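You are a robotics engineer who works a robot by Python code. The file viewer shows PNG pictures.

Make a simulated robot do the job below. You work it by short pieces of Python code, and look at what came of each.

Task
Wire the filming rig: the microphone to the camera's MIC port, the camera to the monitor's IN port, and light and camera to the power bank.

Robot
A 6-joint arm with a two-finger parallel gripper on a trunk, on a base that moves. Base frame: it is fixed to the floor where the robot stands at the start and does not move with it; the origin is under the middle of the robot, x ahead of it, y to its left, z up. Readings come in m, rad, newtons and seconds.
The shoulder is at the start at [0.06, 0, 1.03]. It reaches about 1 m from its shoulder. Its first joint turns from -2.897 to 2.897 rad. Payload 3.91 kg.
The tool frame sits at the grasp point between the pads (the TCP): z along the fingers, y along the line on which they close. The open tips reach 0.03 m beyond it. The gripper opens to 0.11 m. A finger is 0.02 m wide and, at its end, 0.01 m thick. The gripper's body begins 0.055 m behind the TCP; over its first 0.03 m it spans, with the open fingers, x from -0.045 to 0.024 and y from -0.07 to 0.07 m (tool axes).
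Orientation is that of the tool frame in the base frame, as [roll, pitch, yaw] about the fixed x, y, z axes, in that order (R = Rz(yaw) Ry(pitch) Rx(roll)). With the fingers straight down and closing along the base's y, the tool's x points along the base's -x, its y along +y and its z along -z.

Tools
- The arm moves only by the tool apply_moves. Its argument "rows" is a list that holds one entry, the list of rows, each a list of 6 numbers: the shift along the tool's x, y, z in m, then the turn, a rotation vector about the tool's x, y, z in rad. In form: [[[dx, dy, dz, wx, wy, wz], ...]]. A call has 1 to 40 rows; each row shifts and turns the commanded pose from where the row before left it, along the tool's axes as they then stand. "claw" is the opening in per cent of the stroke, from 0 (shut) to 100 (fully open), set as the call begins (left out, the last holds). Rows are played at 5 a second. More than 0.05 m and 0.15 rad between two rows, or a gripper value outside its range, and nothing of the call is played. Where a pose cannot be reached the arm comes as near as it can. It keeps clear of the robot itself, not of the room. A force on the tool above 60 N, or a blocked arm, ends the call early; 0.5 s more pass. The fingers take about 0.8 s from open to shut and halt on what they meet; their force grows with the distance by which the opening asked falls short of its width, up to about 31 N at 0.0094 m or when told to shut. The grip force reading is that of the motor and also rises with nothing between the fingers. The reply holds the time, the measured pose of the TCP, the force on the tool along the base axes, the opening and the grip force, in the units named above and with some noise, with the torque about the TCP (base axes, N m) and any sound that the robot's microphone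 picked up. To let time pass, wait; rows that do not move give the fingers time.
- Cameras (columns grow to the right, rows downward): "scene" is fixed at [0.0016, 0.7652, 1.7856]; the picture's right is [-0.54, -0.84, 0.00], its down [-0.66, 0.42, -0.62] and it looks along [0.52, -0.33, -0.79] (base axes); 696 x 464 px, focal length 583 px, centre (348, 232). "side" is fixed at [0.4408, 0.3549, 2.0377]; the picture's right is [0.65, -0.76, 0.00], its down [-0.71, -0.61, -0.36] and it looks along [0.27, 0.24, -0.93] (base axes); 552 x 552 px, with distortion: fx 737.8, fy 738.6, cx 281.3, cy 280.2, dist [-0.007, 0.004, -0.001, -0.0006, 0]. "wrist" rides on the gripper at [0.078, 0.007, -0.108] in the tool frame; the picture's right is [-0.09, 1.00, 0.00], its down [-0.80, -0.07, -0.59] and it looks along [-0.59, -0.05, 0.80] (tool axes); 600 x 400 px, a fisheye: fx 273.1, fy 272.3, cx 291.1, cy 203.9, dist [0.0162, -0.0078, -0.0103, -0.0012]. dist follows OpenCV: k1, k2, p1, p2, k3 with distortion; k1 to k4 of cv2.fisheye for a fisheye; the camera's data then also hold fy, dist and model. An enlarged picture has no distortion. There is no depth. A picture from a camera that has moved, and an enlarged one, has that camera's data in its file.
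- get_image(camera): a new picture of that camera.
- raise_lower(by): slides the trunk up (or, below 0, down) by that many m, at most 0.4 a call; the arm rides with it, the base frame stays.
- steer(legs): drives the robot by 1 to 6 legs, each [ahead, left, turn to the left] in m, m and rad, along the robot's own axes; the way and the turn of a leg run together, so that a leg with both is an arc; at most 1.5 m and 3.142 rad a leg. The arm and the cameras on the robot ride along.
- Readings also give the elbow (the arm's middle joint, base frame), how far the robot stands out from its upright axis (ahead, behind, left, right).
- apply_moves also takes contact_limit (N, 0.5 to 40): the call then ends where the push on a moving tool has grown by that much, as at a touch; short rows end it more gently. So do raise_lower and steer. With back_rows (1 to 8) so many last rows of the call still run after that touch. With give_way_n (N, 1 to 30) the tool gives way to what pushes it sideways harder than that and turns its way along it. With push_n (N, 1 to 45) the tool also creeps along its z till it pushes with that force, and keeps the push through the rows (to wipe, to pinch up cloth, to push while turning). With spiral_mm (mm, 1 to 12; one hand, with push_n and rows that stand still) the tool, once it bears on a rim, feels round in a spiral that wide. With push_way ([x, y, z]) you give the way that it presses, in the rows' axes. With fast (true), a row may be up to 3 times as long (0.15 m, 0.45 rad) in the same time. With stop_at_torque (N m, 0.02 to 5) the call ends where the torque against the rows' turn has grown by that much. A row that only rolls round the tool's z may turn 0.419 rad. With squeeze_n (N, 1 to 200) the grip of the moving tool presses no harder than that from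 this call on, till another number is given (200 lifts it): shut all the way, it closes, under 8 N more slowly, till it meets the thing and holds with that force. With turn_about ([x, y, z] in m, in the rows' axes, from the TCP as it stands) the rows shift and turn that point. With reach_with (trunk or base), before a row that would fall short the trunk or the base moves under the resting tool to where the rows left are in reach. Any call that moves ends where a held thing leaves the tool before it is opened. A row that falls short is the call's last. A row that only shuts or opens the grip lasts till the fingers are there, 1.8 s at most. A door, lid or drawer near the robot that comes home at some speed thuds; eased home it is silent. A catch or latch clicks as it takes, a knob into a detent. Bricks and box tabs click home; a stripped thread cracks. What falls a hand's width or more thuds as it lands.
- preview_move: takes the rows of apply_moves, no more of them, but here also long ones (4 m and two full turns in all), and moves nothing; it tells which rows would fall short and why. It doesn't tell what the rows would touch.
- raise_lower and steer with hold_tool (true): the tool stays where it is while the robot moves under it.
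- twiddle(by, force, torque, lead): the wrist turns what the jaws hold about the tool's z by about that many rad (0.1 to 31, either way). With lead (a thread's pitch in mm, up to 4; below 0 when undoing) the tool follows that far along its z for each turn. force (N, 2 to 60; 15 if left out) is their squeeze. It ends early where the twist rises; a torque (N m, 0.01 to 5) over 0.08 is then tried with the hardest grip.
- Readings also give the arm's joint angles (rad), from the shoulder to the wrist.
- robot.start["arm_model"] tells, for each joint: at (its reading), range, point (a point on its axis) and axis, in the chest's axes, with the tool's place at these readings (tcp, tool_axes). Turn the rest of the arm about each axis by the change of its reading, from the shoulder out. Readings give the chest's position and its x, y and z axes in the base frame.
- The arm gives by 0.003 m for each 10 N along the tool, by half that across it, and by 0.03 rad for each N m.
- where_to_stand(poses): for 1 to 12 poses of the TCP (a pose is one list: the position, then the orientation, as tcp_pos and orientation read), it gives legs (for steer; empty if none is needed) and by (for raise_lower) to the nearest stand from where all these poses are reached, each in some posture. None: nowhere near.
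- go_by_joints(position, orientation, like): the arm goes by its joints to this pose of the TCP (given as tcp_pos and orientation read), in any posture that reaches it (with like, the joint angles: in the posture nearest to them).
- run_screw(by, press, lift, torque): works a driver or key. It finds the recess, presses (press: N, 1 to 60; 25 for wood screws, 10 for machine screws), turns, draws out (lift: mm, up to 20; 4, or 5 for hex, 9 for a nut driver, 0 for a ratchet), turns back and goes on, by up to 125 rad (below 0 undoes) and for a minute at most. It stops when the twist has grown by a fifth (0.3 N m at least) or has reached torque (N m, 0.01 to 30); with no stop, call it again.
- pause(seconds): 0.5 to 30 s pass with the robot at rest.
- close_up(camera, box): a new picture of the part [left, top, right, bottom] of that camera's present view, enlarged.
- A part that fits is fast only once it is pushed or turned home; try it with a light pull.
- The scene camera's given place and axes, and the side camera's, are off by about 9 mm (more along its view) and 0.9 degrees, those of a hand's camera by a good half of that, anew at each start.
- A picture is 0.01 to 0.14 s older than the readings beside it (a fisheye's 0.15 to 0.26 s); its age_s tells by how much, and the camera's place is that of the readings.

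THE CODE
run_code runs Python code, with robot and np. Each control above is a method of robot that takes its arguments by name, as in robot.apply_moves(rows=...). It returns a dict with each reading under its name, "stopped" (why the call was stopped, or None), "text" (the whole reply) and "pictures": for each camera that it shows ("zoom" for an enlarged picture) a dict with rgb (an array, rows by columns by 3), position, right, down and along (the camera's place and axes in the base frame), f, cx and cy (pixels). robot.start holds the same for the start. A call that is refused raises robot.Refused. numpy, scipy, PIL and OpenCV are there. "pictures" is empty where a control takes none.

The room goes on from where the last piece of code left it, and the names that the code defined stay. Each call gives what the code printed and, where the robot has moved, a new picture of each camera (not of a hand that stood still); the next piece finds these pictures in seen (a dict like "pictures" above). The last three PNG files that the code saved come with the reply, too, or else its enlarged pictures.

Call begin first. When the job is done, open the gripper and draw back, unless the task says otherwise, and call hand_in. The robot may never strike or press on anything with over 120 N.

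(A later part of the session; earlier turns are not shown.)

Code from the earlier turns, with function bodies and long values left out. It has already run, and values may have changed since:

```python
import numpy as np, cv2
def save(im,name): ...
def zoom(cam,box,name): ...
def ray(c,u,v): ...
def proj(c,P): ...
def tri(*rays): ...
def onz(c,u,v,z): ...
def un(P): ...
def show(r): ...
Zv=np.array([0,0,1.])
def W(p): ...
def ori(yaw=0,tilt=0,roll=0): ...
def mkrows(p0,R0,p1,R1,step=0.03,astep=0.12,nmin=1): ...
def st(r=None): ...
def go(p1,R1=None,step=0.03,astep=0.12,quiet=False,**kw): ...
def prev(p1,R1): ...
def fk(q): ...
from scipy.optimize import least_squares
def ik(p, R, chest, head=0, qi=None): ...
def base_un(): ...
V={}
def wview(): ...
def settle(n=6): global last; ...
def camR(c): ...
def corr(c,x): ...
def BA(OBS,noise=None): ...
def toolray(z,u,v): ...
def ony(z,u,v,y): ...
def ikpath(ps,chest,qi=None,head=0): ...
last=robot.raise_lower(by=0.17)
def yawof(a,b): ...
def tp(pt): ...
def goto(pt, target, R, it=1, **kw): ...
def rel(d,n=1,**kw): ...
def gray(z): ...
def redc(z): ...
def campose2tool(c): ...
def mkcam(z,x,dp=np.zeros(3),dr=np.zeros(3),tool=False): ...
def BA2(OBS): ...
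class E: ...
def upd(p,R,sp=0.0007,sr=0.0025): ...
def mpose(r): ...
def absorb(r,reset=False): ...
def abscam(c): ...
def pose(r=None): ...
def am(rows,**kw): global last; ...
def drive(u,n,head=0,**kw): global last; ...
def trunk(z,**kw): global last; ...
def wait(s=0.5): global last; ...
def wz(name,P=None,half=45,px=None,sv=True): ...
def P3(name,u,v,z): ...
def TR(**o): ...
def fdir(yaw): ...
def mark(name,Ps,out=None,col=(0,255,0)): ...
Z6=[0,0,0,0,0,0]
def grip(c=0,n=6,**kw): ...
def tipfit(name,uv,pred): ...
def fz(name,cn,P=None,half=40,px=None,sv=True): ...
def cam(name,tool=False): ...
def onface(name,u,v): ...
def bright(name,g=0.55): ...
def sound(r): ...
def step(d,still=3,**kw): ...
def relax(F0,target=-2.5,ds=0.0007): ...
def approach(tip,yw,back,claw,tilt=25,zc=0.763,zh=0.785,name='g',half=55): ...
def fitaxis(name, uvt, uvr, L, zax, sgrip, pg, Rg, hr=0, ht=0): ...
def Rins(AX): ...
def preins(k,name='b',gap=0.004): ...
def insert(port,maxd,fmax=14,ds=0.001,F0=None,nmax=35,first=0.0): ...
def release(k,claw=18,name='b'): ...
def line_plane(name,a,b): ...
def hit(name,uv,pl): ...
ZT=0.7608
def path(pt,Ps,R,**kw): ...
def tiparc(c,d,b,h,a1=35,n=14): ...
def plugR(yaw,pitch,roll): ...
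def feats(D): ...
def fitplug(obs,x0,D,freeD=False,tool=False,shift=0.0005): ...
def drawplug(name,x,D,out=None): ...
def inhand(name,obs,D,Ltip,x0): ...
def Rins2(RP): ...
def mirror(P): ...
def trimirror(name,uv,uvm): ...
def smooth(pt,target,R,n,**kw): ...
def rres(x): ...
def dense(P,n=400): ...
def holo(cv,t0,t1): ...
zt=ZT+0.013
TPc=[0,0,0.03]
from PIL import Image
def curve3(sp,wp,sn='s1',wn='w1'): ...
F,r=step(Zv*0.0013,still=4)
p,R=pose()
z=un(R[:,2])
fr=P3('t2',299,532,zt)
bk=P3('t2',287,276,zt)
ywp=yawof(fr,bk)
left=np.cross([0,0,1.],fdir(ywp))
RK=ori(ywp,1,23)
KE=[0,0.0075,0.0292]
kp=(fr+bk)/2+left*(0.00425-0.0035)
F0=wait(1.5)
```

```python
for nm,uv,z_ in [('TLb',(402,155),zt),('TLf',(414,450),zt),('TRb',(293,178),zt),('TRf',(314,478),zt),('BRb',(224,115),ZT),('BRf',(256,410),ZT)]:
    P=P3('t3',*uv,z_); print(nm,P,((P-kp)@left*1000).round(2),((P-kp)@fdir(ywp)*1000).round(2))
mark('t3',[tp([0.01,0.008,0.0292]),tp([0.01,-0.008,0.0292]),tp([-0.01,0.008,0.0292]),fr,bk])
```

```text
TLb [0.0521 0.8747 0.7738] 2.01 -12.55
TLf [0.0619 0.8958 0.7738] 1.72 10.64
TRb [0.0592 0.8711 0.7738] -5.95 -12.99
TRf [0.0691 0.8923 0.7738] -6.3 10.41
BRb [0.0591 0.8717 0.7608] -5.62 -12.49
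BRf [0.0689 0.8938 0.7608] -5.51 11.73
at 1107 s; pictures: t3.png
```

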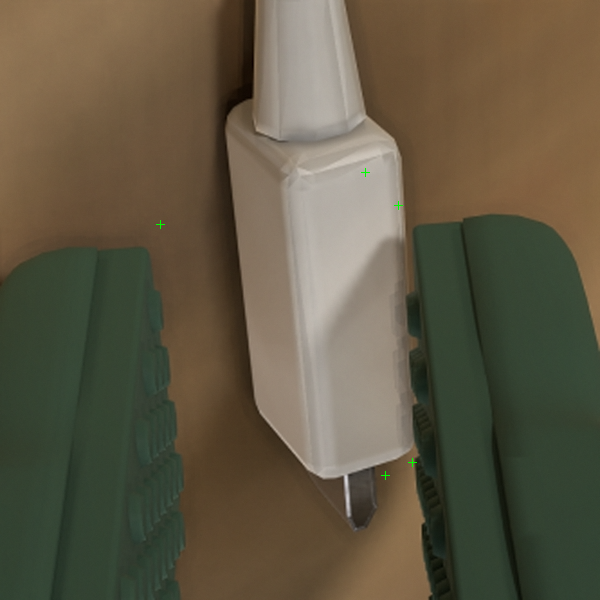

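```python
KE=[0,0.008,0.0292]; kp=kp+left*(0.0023-0.0037)
goto(KE,kp+[0,0,0.0015],RK,step=0.002); F0=wait(1.5)
def rep(i,F): print(i,'Fl %.1f Ff %.1f Fz %.1f'%(F@left,F@fdir(ywp),F[2]),'x %.2f h %.2f'%((tp(KE)-kp)@left*1000,(tp(KE)[2]-ZT)*1000),'lowcorner %.1f'%((tp([0,-0.0175,0.0292])[2]-ZT)*1000))
for i in range(10):
    F,r=step(-Zv*(0.001 if i==0 else 0.0005),still=5); F=F-F0; rep(i,F)
    if F[2]>3.5: break
wz('t3',px=(295,160),half=35)
dz=0
for i in range(5):
    F,r=step(left*0.001+Zv*dz,still=5); F=F-F0; rep(i,F)
    dz=float(np.clip((F[2]-4)*0.00015,-0.0006,0.0003))
wz('t4',px=(295,160),half=35); fz('s1','scene',np.array([0.055,0.88,0.77]),22)
```

```text
t 1107.0 tcp [0.0772 0.8766 0.7991] F [ 1.  -0.  -0.3] Tq [-0.02  0.03  0.  ] w 0.016 ff 0.0 stop None
   pt err mm [-0.08 -0.08  0.08] rot [ 0.02  0.   -0.01]
0 Fl -0.4 Ff 0.8 Fz -0.3 x 0.03 h 13.51 lowcorner 3.5
1 Fl -0.3 Ff -0.3 Fz 0.8 x 0.03 h 13.01 lowcorner 3.0
2 Fl -0.7 Ff -0.2 Fz 1.2 x 0.06 h 12.70 lowcorner 2.7
3 Fl -0.2 Ff -0.5 Fz 2.1 x 0.07 h 12.39 lowcorner 2.4
4 Fl -0.5 Ff -1.1 Fz 2.1 x 0.07 h 11.89 lowcorner 1.9
5 Fl -0.6 Ff -1.9 Fz 5.4 x 0.09 h 11.71 lowcorner 1.7
0 Fl -2.8 Ff -1.1 Fz 4.3 x 0.93 h 11.93 lowcorner 2.0
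1 Fl -1.7 Ff 0.1 Fz 4.1 x 1.93 h 11.97 lowcorner 2.0
2 Fl -0.3 Ff -2.3 Fz 4.8 x 2.83 h 12.16 lowcorner 2.2
3 Fl -0.4 Ff -1.1 Fz 4.2 x 3.77 h 12.44 lowcorner 2.5
4 Fl -0.4 Ff 0.0 Fz 4.3 x 4.64 h 12.45 lowcorner 2.5
at 1123 s; pictures: scene, wrist, side, t3.png, t4.png, s1.png
```

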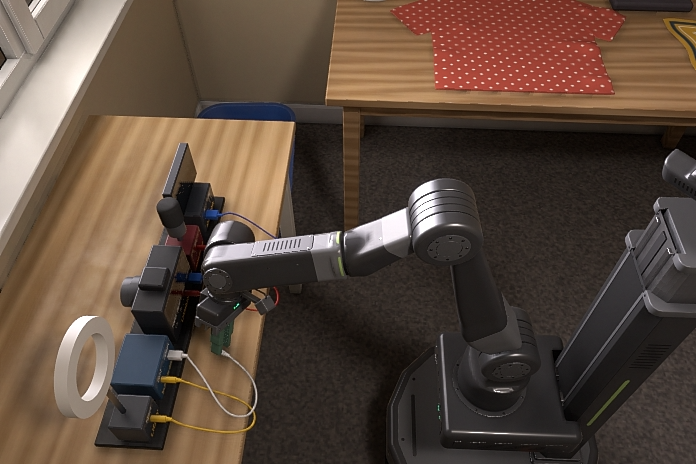

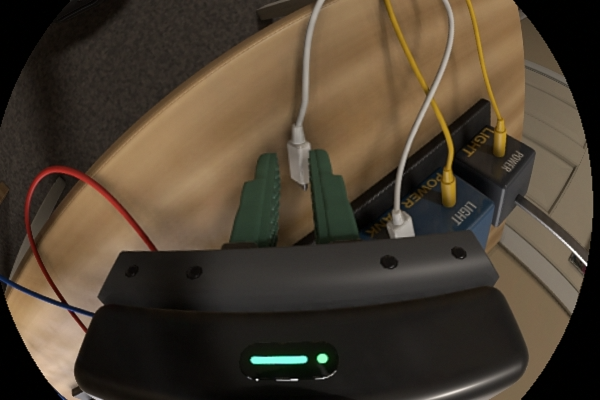

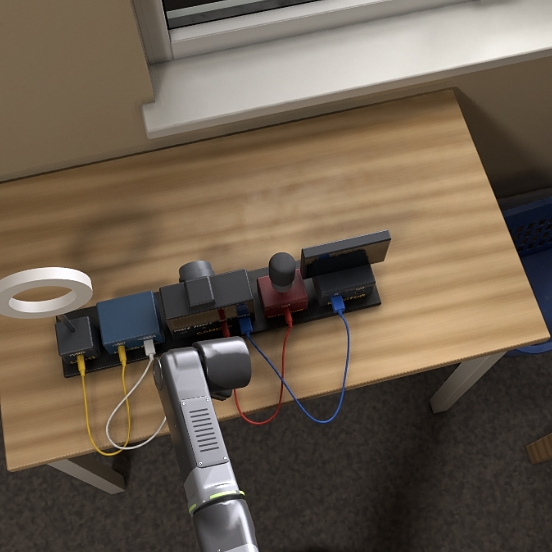

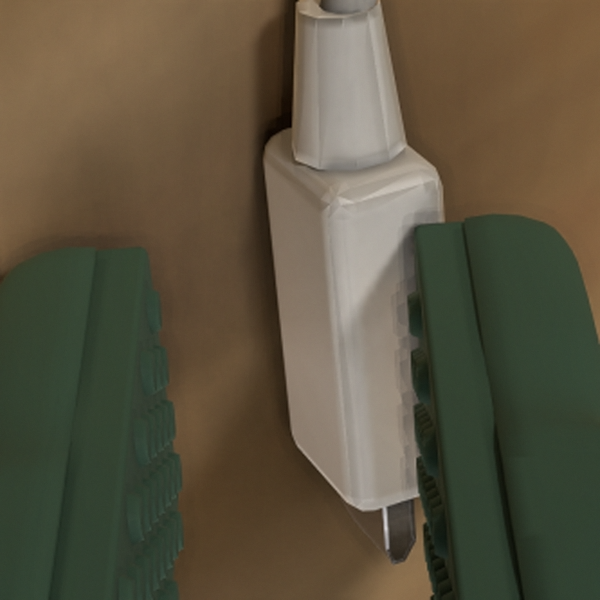

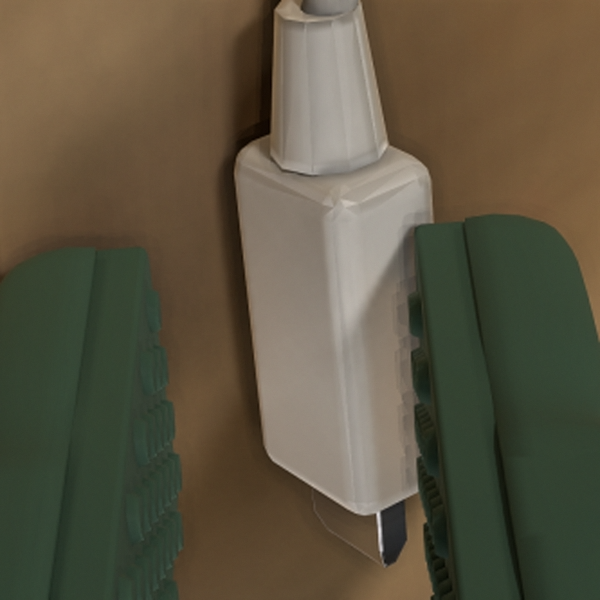

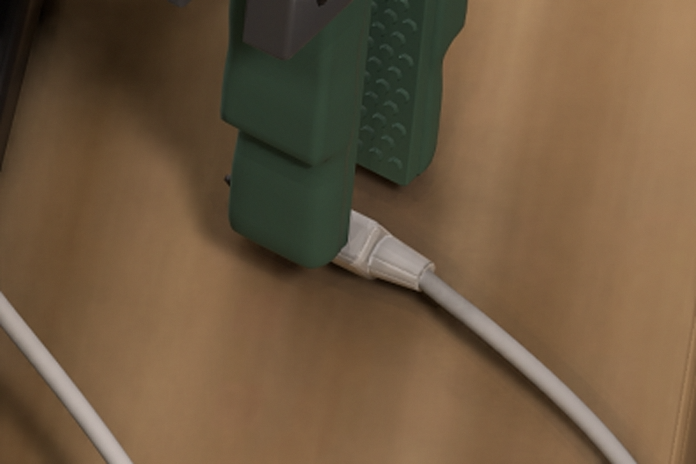

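```python
dz=0
for i in range(5):
    F,r=step(left*0.001+Zv*dz,still=5); F=F-F0; rep(i,F)
    dz=float(np.clip((F[2]-3.6)*0.00015-0.00008*(i+1),-0.0007,0.0003))
wz('t4',px=(295,160),half=35); fz('s1','scene',np.array([0.055,0.88,0.77]),22)
```

```text
0 Fl -0.3 Ff -0.2 Fz 4.5 x 6.08 h 12.36 lowcorner 2.4
1 Fl 0.3 Ff -0.7 Fz 3.4 x 7.24 h 12.32 lowcorner 2.4
2 Fl 1.0 Ff -0.2 Fz 3.5 x 8.36 h 12.06 lowcorner 2.1
3 Fl 1.0 Ff 0.4 Fz 2.5 x 9.36 h 11.80 lowcorner 1.8
4 Fl 1.0 Ff -0.2 Fz 2.1 x 10.16 h 11.32 lowcorner 1.4
at 1129 s; pictures: scene, wrist, side, t4.png, s1.png
```

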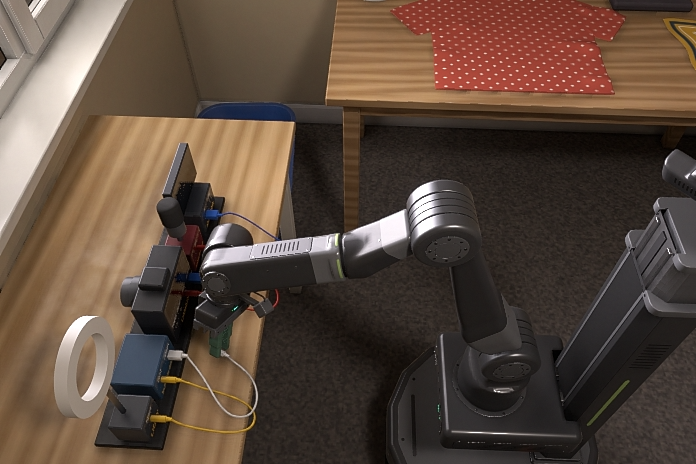

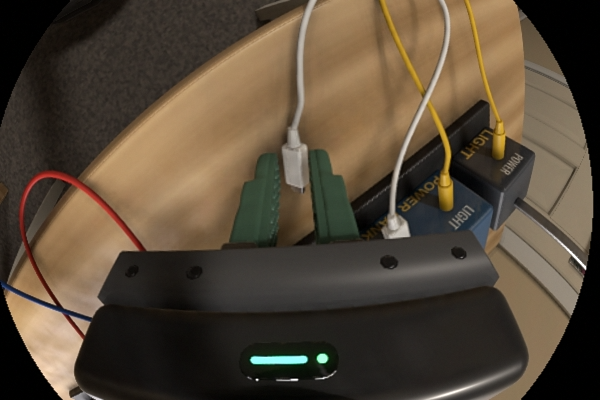

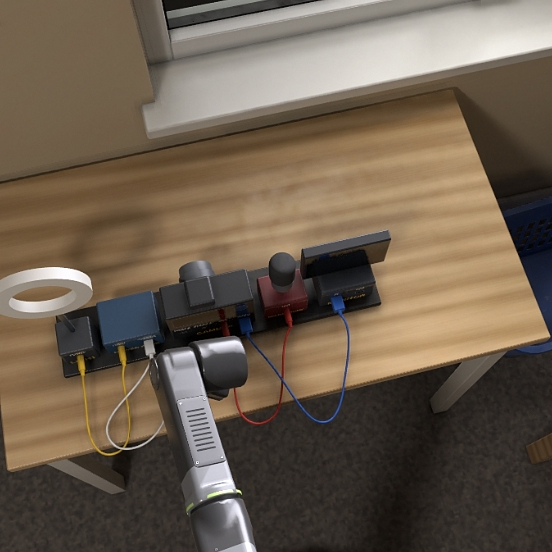

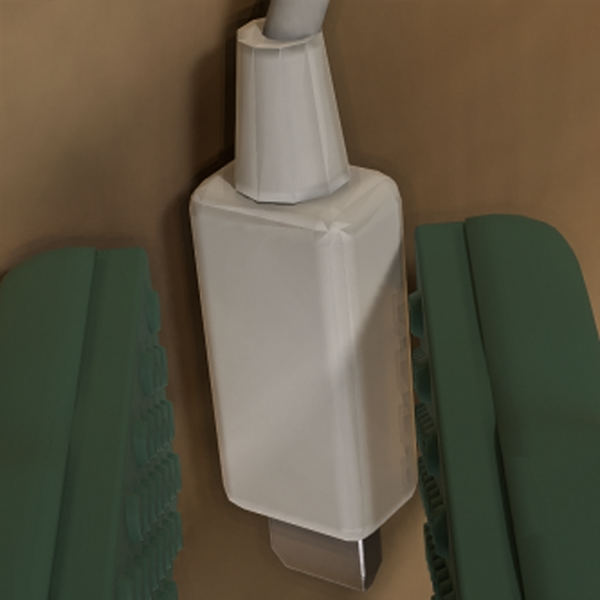

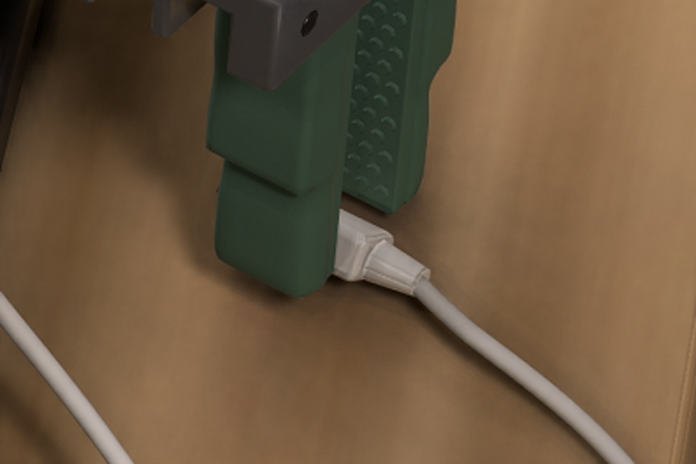

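```python
for i,dz in enumerate([-0.0004,-0.00045,-0.0004]):
    dz+=float(np.clip((F[2]-2.3)*0.0001,-0.0002,0.0002))
    F,r=step(left*0.0007+Zv*dz,still=5); F=F-F0; rep(i,F)
wz('t4',px=(295,160),half=35); fz('s1','scene',np.array([0.055,0.88,0.77]),22)
```

```text
0 Fl -0.2 Ff -1.0 Fz 0.1 x 10.77 h 10.86 lowcorner 0.9
1 Fl -1.3 Ff -0.8 Fz 2.2 x 11.48 h 10.04 lowcorner 0.1
2 Fl -1.8 Ff -0.6 Fz 2.5 x 12.18 h 9.63 lowcorner -0.3
at 1133 s; pictures: scene, wrist, side, t4.png, s1.png
```

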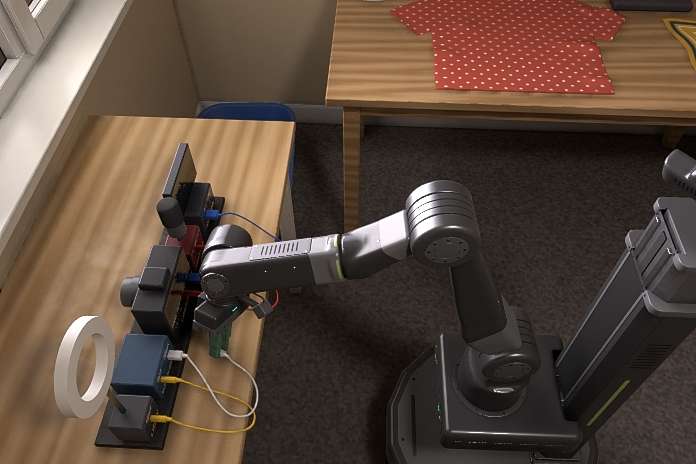

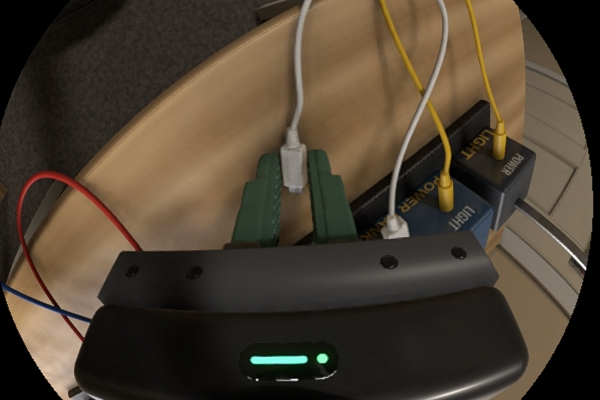

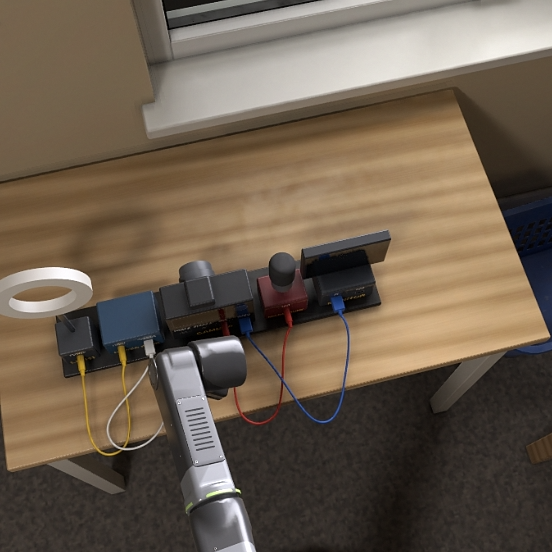

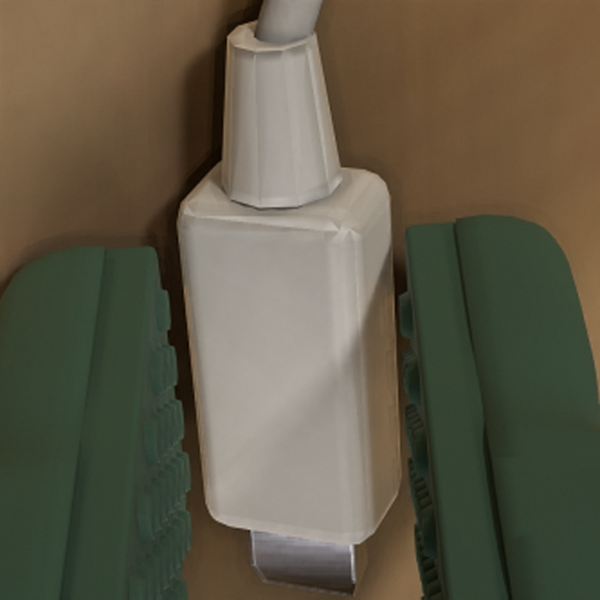

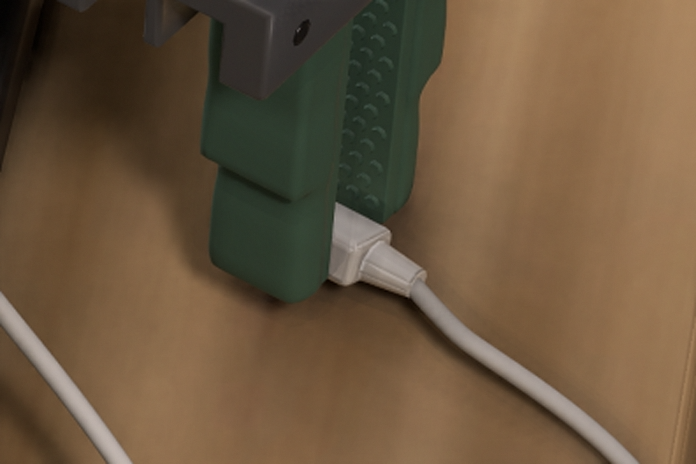

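```python
print(last['width'])
r=am([Z6]*10,claw=0,squeeze_n=7); st(); print(wait(1)-F0,last['width'],last['finger_force'])
wz('t4',px=(295,160),half=35); fz('s1','scene',np.array([0.055,0.88,0.77]),22)
```

```text
0.015
t 1135.8 tcp [0.0663 0.8814 0.7941] F [-0.3  0.4  4.9] Tq [-0.01  0.03 -0.03] w 0.0141 ff 5.5 stop None
[0.5474 0.2652 3.7   ] 0.0141 4.6
at 1137 s; pictures: scene, wrist, side, t4.png, s1.png
```

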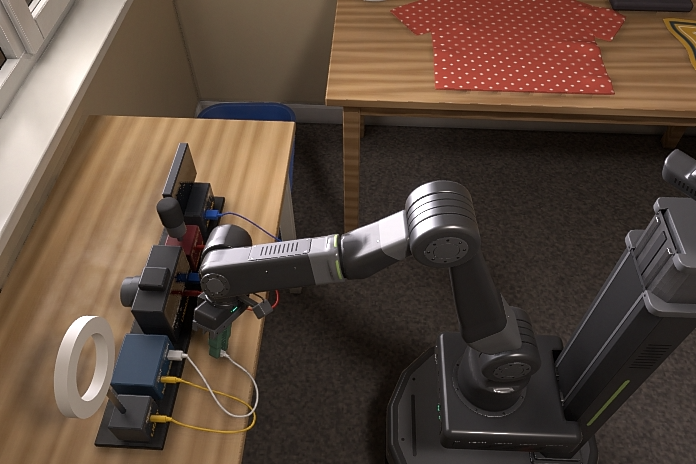

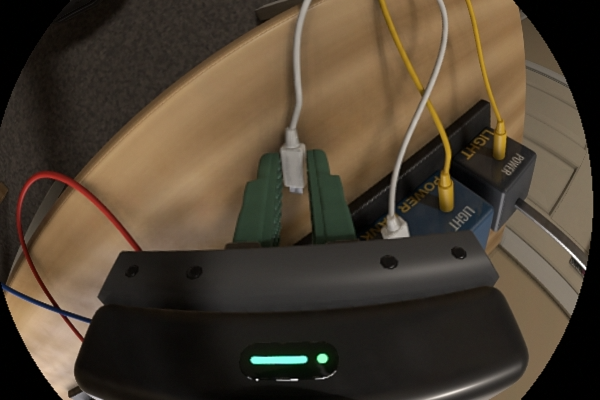

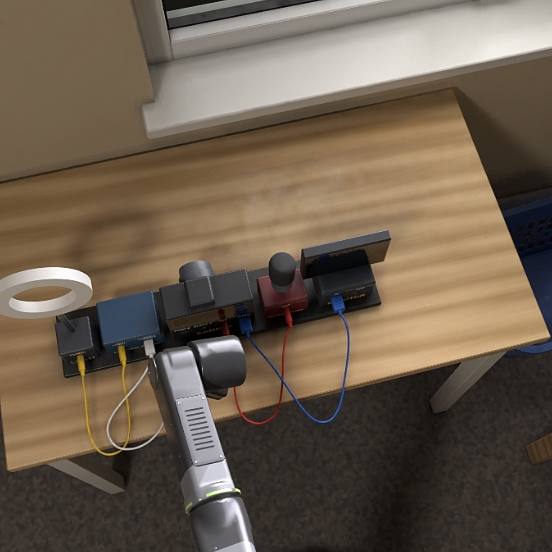

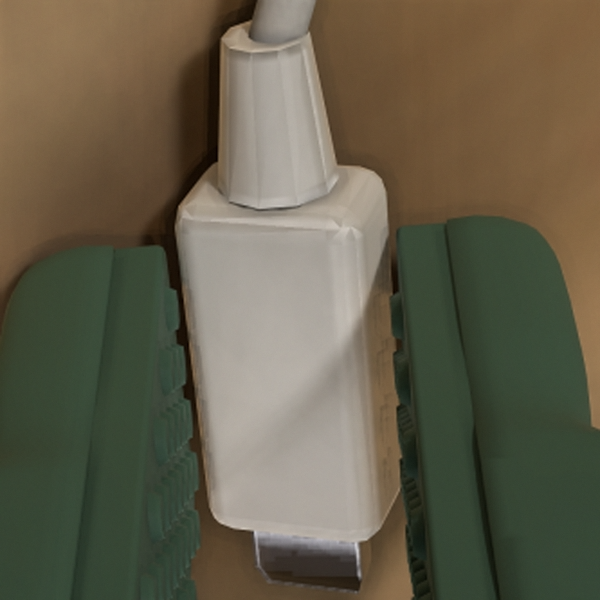

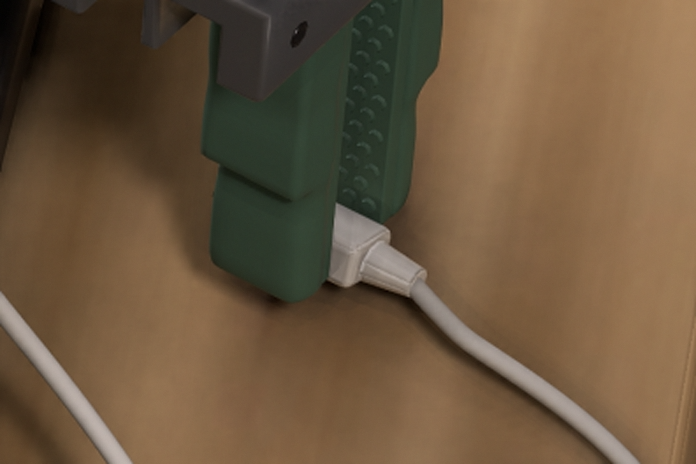

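```python
rel(Zv*0.004,2); wait(0.5); print(last['width'])
c=tp(TPc); print(c)
goto(TPc,[c[0],c[1],ZT+0.011],ori(ywp,1,0),step=0.003,astep=0.04); F0=wait(1.5); print(last['width'],last['finger_force'])
wz('t4',px=(295,160),half=35)
```

```text
t 1137.4 tcp [0.0664 0.8815 0.7979] F [ 0.7  0.2 -0.3] Tq [0.03 0.01 0.  ] w 0.0141 ff 4.7 stop None
0.0141
[0.056  0.8867 0.7702]
t 1140.5 tcp [0.0558 0.8864 0.8018] F [0.4 0.4 0.2] Tq [ 0.03 -0.04  0.02] w 0.0141 ff 4.4 stop None
   pt err mm [0.07 0.2  0.  ] rot [ 0.04  0.02 -0.  ]
0.0141 4.4
at 1142 s; pictures: scene, wrist, side, t4.png
```

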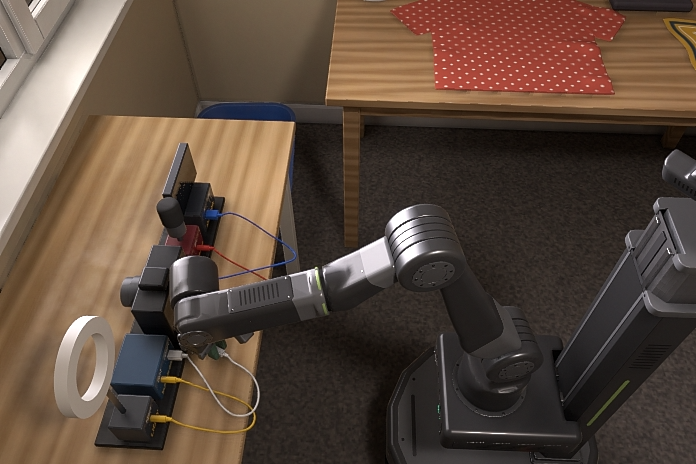

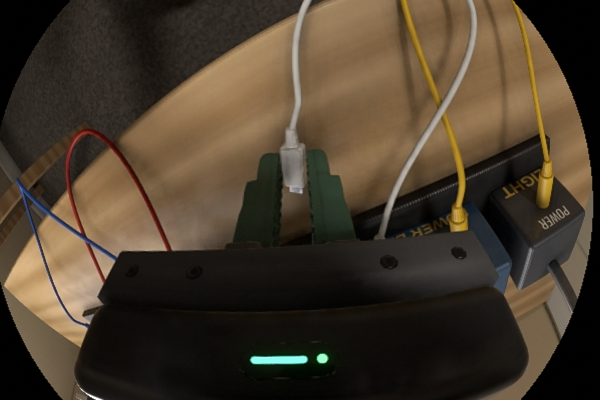

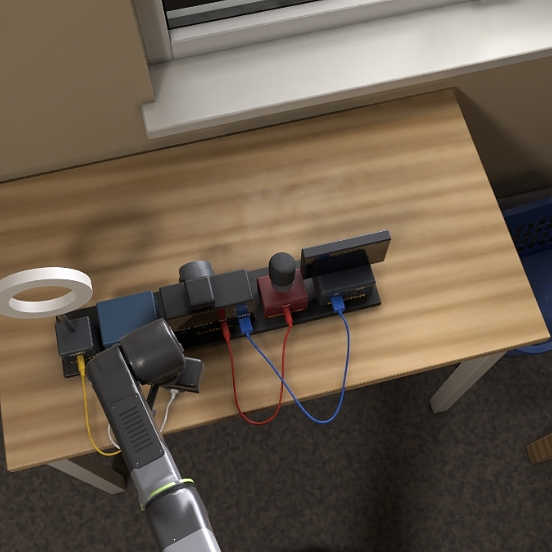

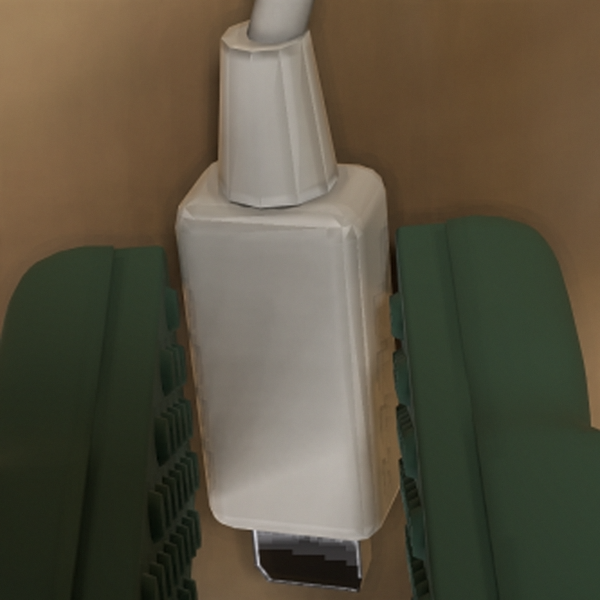

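```python
goto(TPc,[c[0],c[1],ZT+0.0075],ori(ywp,1,0),step=0.002)
for i in range(14):
    F,r=step(-Zv*0.0007,still=5); F=F-F0; h=(tp(TPc)[2]-ZT)*1000
    print(i,F.round(1),'h %.2f'%h,r['width'],r['finger_force'])
    if F[2]>13 or h<0.2: break
wz('t4',px=(295,160),half=35)
```

```text
t 1142.7 tcp [0.0556 0.8862 0.7981] F [-0.8 -0.1 -0.1] Tq [-0.01  0.01 -0.04] w 0.0141 ff 4.5 stop None
   pt err mm [-0.19 -0.01 -0.2 ] rot [ 0.03  0.01 -0.02]
0 [-0.4  0.2  0.1] h 6.61 0.0141 4.0
1 [-1.  -0.3 -0.1] h 5.91 0.0141 4.5
2 [-0.2 -1.  -0.6] h 5.22 0.0141 5.2
3 [-1.1 -0.8  0. ] h 4.52 0.0138 5.0
4 [-0.2 -0.8  1.7] h 3.90 0.0137 5.2
5 [-1.  -0.6  0.9] h 2.94 0.0132 5.0
6 [-0.5  0.2  1. ] h 2.29 0.0128 5.0
7 [-0.9 -2.2  2.5] h 1.48 0.0128 4.5
8 [-0.3  1.3  3.5] h 0.77 0.0128 4.6
9 [-0.8  0.6  3.5] h 0.36 0.0128 4.3
10 [ 0.  -1.1  5.1] h -0.34 0.0128 4.9
at 1157 s; pictures: scene, wrist, side, t4.png
```

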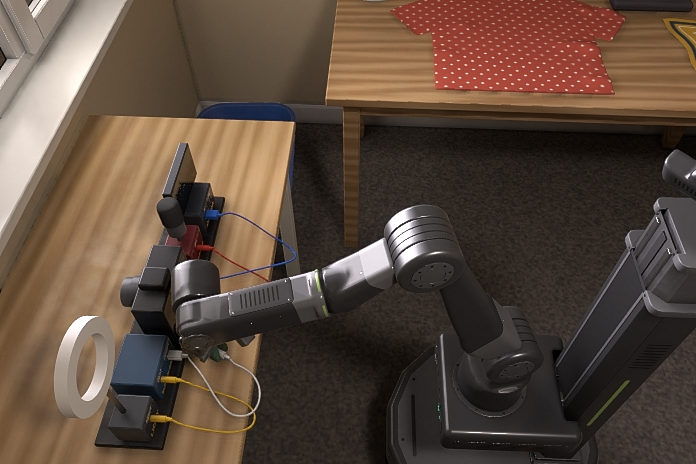

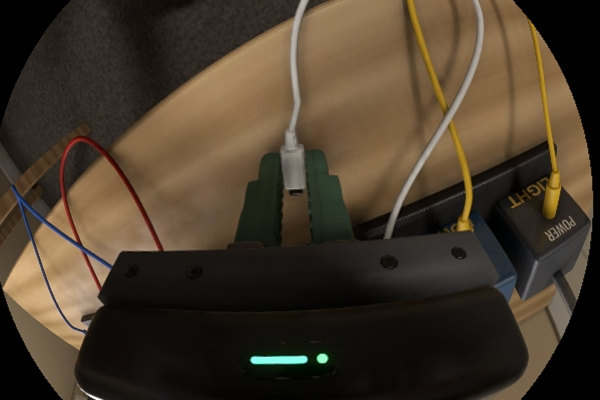

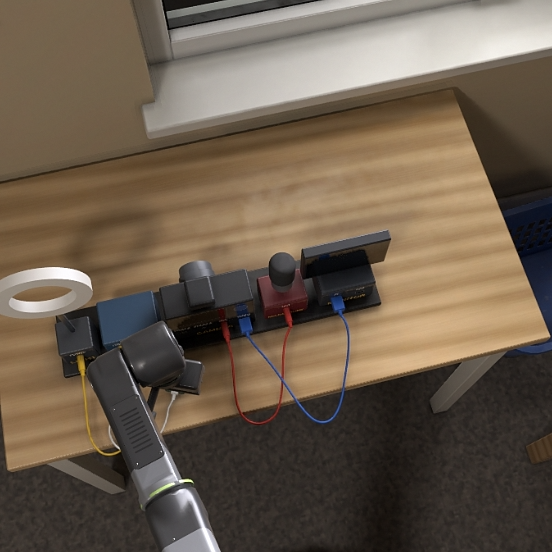

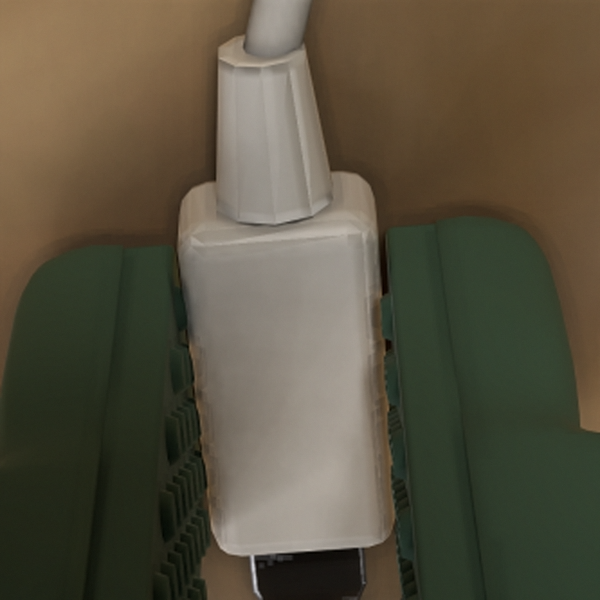

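```python
rel(Zv*0.014,5); wait(0.5)
wz('g2',px=(293,165),half=40)
q=np.array(last['joint angles'])[[0,1,3,4,5,6]]; ch=un(np.array(last['chest position']))
for t in (20,35,48):
    R=ori(ywp,t); p=np.array([c[0],c[1],ZT+0.012])-un(R@np.array(TPc))
    q,e=ik(p,R,ch,0,q); print(t,q.round(2),round(e,4))
```

```text
t 1158.3 tcp [0.0555 0.886  0.8047] F [ 0.5  0.3 -0.7] Tq [ 0.    0.01 -0.02] w 0.0128 ff 4.6 stop None
20 [-0.32  0.5   1.35 -0.27  1.05  0.85] 0.0
35 [-0.38  0.44  1.58 -0.63  0.78  1.18] 0.0
48 [-0.39  0.42  1.77 -1.14  0.63  1.67] 0.0
at 1159 s; pictures: scene, wrist, side, g2.png
```

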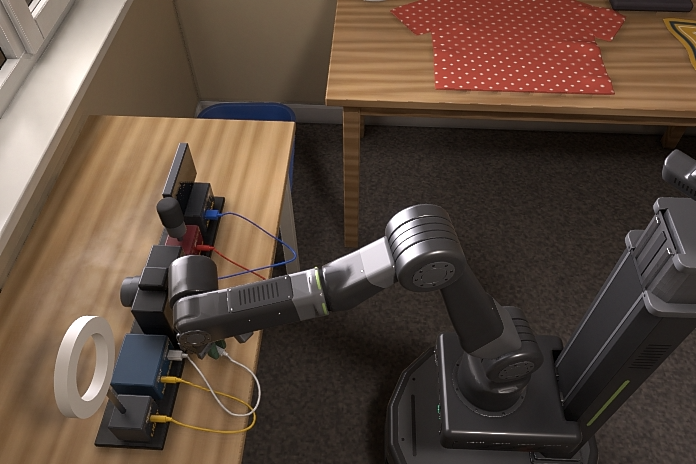

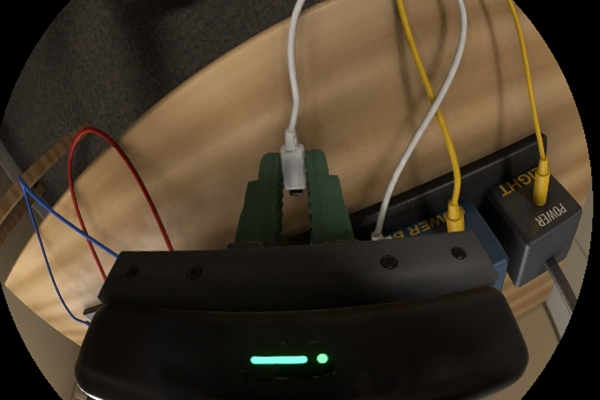

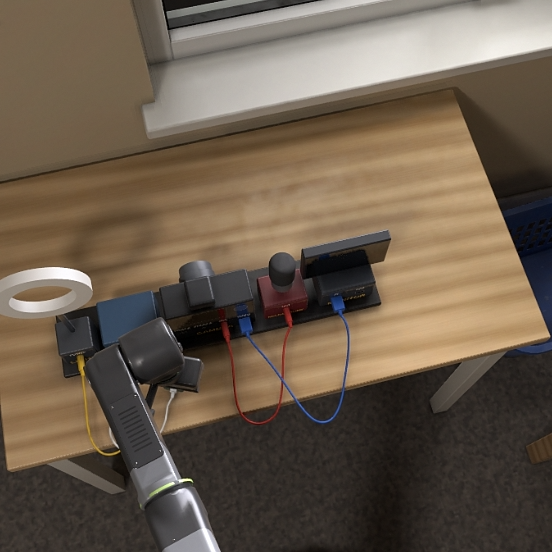

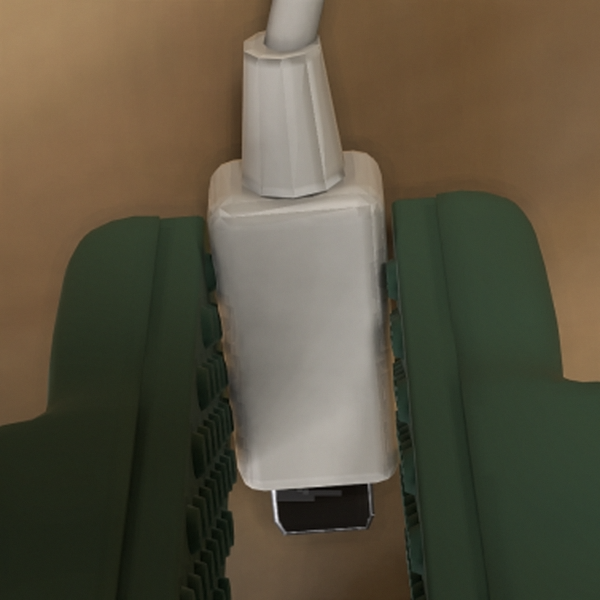

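```python
V['ref']=V['g2']
a=V['ref']['rgb']; 
save(np.array(Image.fromarray(a[0:300,150:450]).resize((900,900),Image.LANCZOS)),'a.png')
save(np.array(Image.fromarray(a[300:600,150:450]).resize((900,900),Image.LANCZOS)),'b.png')
obsr=dict(FR=(238,488),FL=(399,482),BR=(212,216),BL=(383,205),bR=(209,164),bL=(378,154),MR=(276,533),ML=(375,528),RE=(283,46))
DC=np.array([0.024,0.013,0.0085,0.0065,0.0083,0.0026,0.010])
t0=tp(TPc); x0=np.r_[t0+fdir(ywp)*0.012+[0,0,0.0045],ywp,0,0]
x,DCf=fitplug({'ref':obsr},x0,DC,freeD=True,shift=1e-6); drawplug('ref',x,DCf); print(x0)
```

```text
pos [0.0594 0.8952 0.7829] ypr [-24.5  -1.7   0.5] sd [0.2 3.4 0.8] dims [24.3 12.8  8.3  6.4  8.   2.  10.1] rms 0.63
[  0.0605   0.8975   0.7791 -24.0835   0.       0.    ]
at 1159 s; pictures: a.png, b.png, ref.png
```

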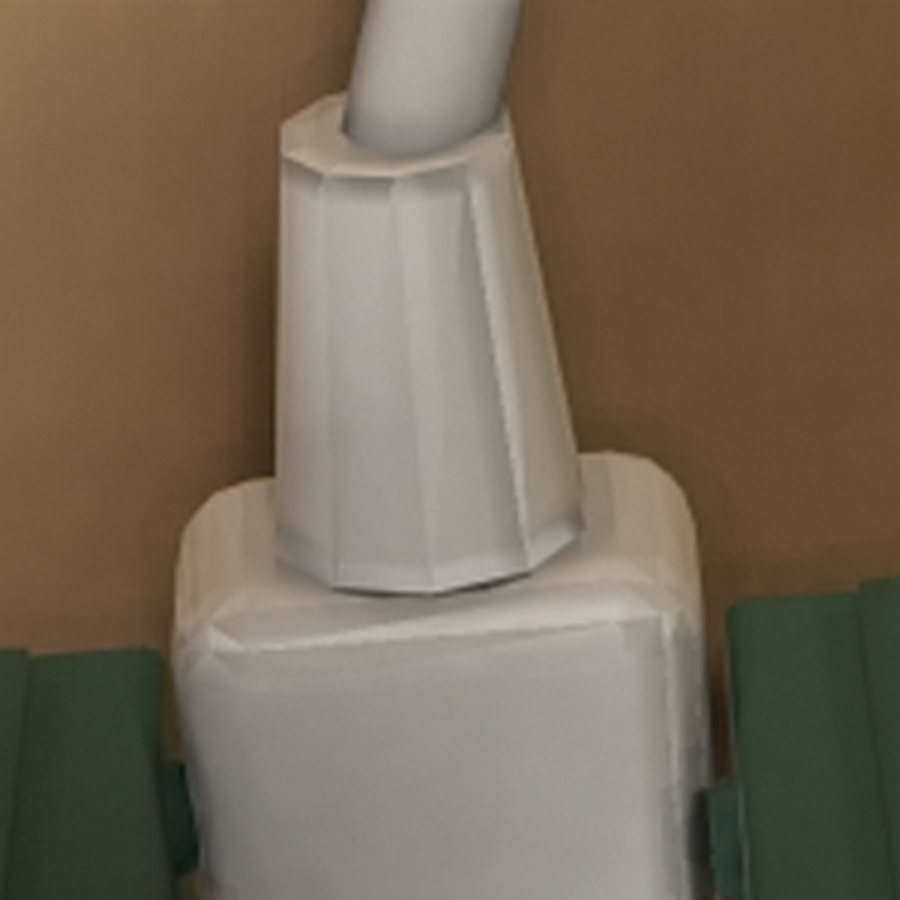

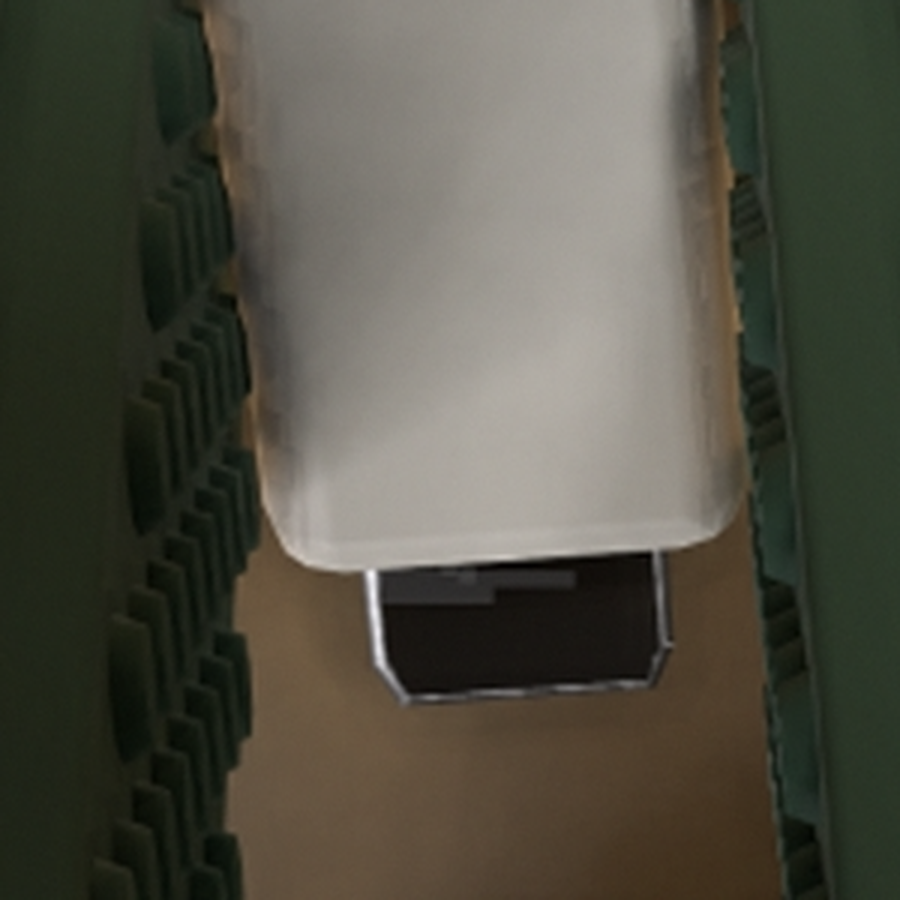

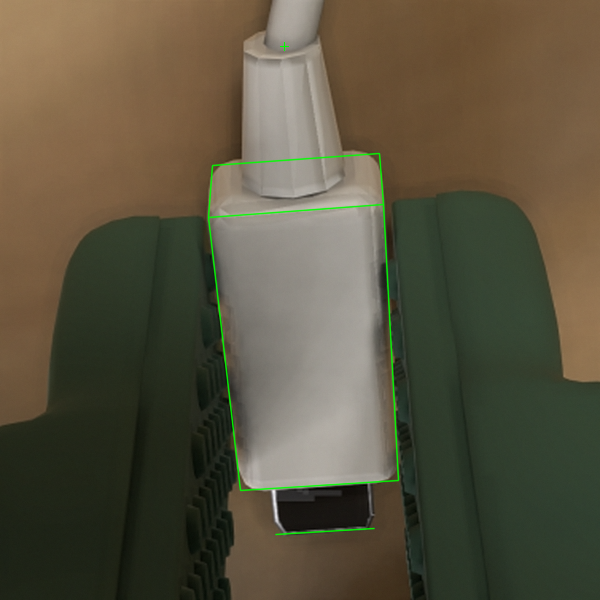

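```python
def fitD(name,obs,z):
    cm=cam(name)
    def res(x):
        Fe=feats(x[4:11]); R=plugR(x[2],0,x[3]); o=np.r_[x[:2],z]
        return np.concatenate([(proj(cm,W(o+R@np.array(Fe[k])))-uv)/2 for k,uv in obs.items()]+[(x[4:11]-DC)/np.array([2,2,1,1,1,0.1,1])*1000])
    s=least_squares(res,np.r_[x0[:2],ywp,0,DC],x_scale=[.001,.001,1,1]+[.001]*7); print(s.x[:4],(s.x[4:]*1000).round(2),np.sqrt(np.mean(s.fun**2))); return s.x[4:]
DCe=fitD('ref',obsr,t0[2]+0.0043)
pg,Rg=pose()
TIP,RP=inhand('ref',obsr,DCe,0.0065,x0); print(TIP,RP)
CK=[0.0095,0,0.0293]   # finger rear corner
ck=tp(CK)
goto(CK,[ck[0]+0.01,ck[1],ZT+0.016],ori(ywp,48),step=0.004,astep=0.06); F0=wait(1.5)
wz('g2',px=(293,165),half=40); fz('s1','scene',np.array([0.06,0.88,0.775]),25)
```

```text
[  0.0606   0.8976 -24.4672   0.3692] [24.67 13.21  8.97  6.32  8.19  2.6  10.33] 0.6886160417029358
pos [0.0605 0.8975 0.779 ] ypr [-24.5  -0.1   0.4] sd [0.2 0.7 0.8] dims [24.7 13.2  9.   6.3  8.2  2.6 10.3] rms 0.64
front at grasp [0.0605 0.8975 0.779 ]
[-0.0186 -0.0001  0.026 ] [[-0.9997 -0.0055 -0.0223]
 [-0.0054  1.     -0.0035]
 [ 0.0223 -0.0034 -0.9997]]
t 1162.0 tcp [0.0554 0.864  0.8033] F [-0.3 -0.7 -0.5] Tq [-0.05  0.02  0.  ] w 0.0128 ff 4.8 stop None
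   pt err mm [ 0.03  0.25 -0.21] rot [ 0.   -0.01  0.04]
at 1164 s; pictures: scene, wrist, side, ref.png, g2.png, s1.png
```

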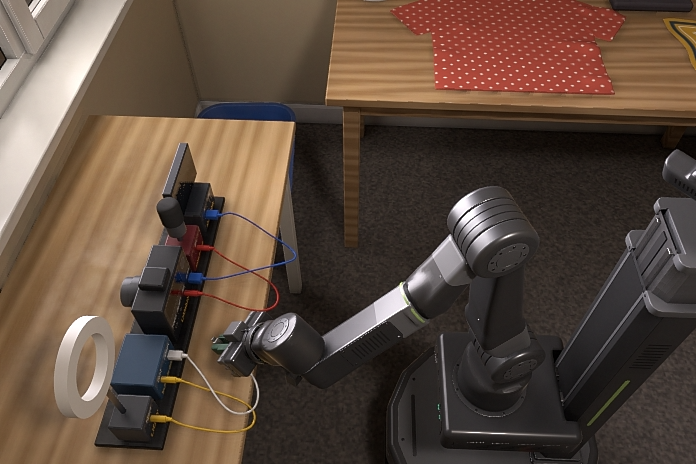

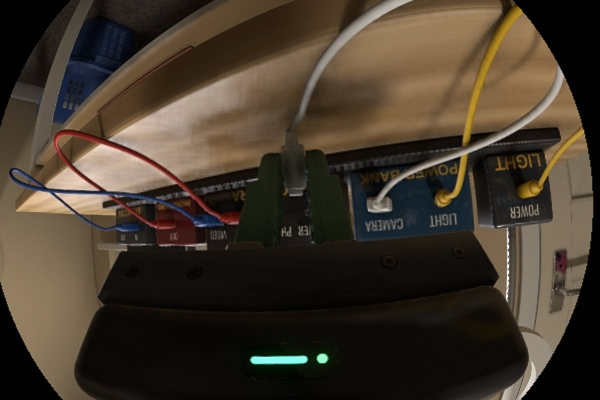

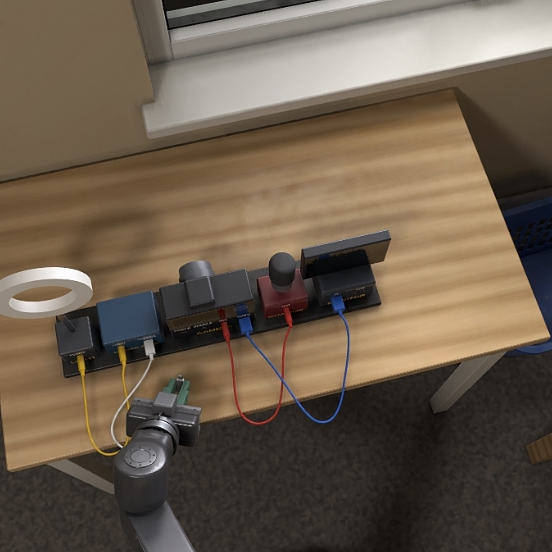

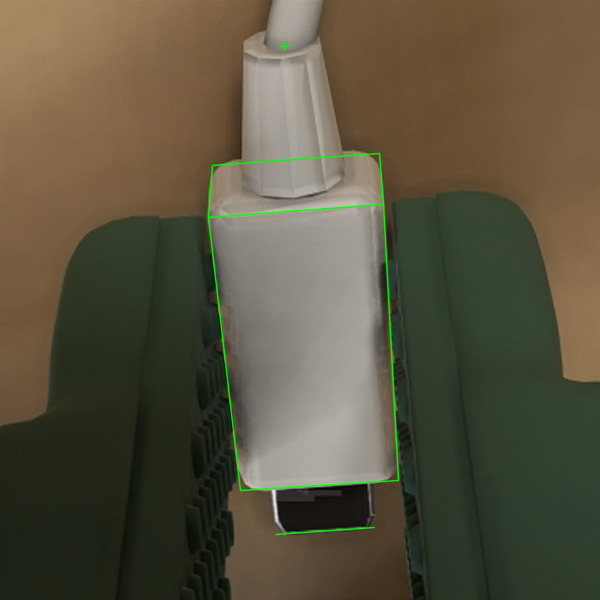

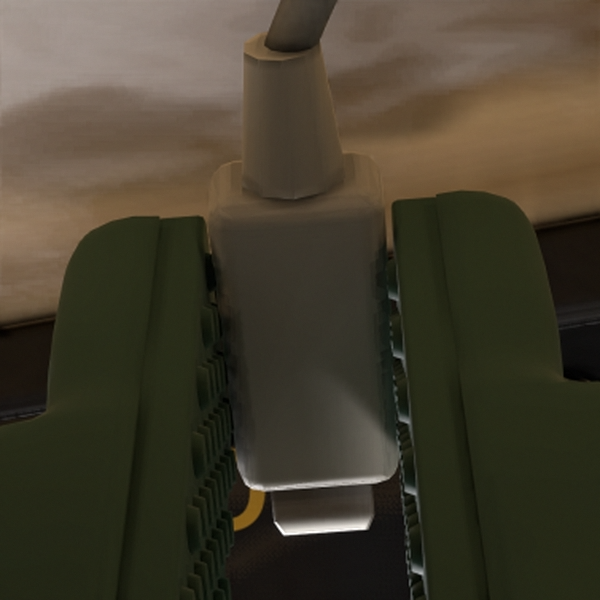

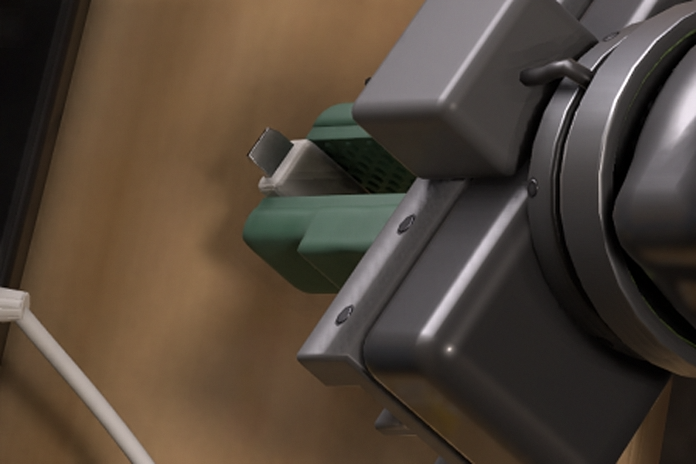

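```python
fw=fdir(ywp)
F,r=step(-Zv*0.005,still=4)
for i in range(11):
    F,r=step(-Zv*0.001+fw*0.0008,still=4); F=F-F0; h=(tp(CK)[2]-ZT)*1000
    print(i,'Ff %.1f Fz %.1f h %.2f'%(F@fw,F[2],h),r['width'],r['finger_force'])
    if F[2]>7 or h<3.5: break
wz('g2',px=(293,165),half=40); bright('g2'); fz('s1','scene',np.array([0.06,0.88,0.775]),25)
```

```text
0 Ff 0.7 Fz 3.1 h 9.57 0.0128 4.4
1 Ff -0.7 Fz 1.1 h 8.52 0.0128 4.3
2 Ff -1.2 Fz 1.8 h 7.63 0.0128 5.2
3 Ff -0.3 Fz 1.4 h 6.66 0.0128 5.3
4 Ff 0.5 Fz 1.6 h 5.63 0.0128 4.0
5 Ff -0.6 Fz 1.3 h 4.53 0.0128 4.2
6 Ff 0.0 Fz 1.6 h 3.50 0.0128 4.4
at 1172 s; pictures: scene, wrist, side, g2.png, s1.png
```

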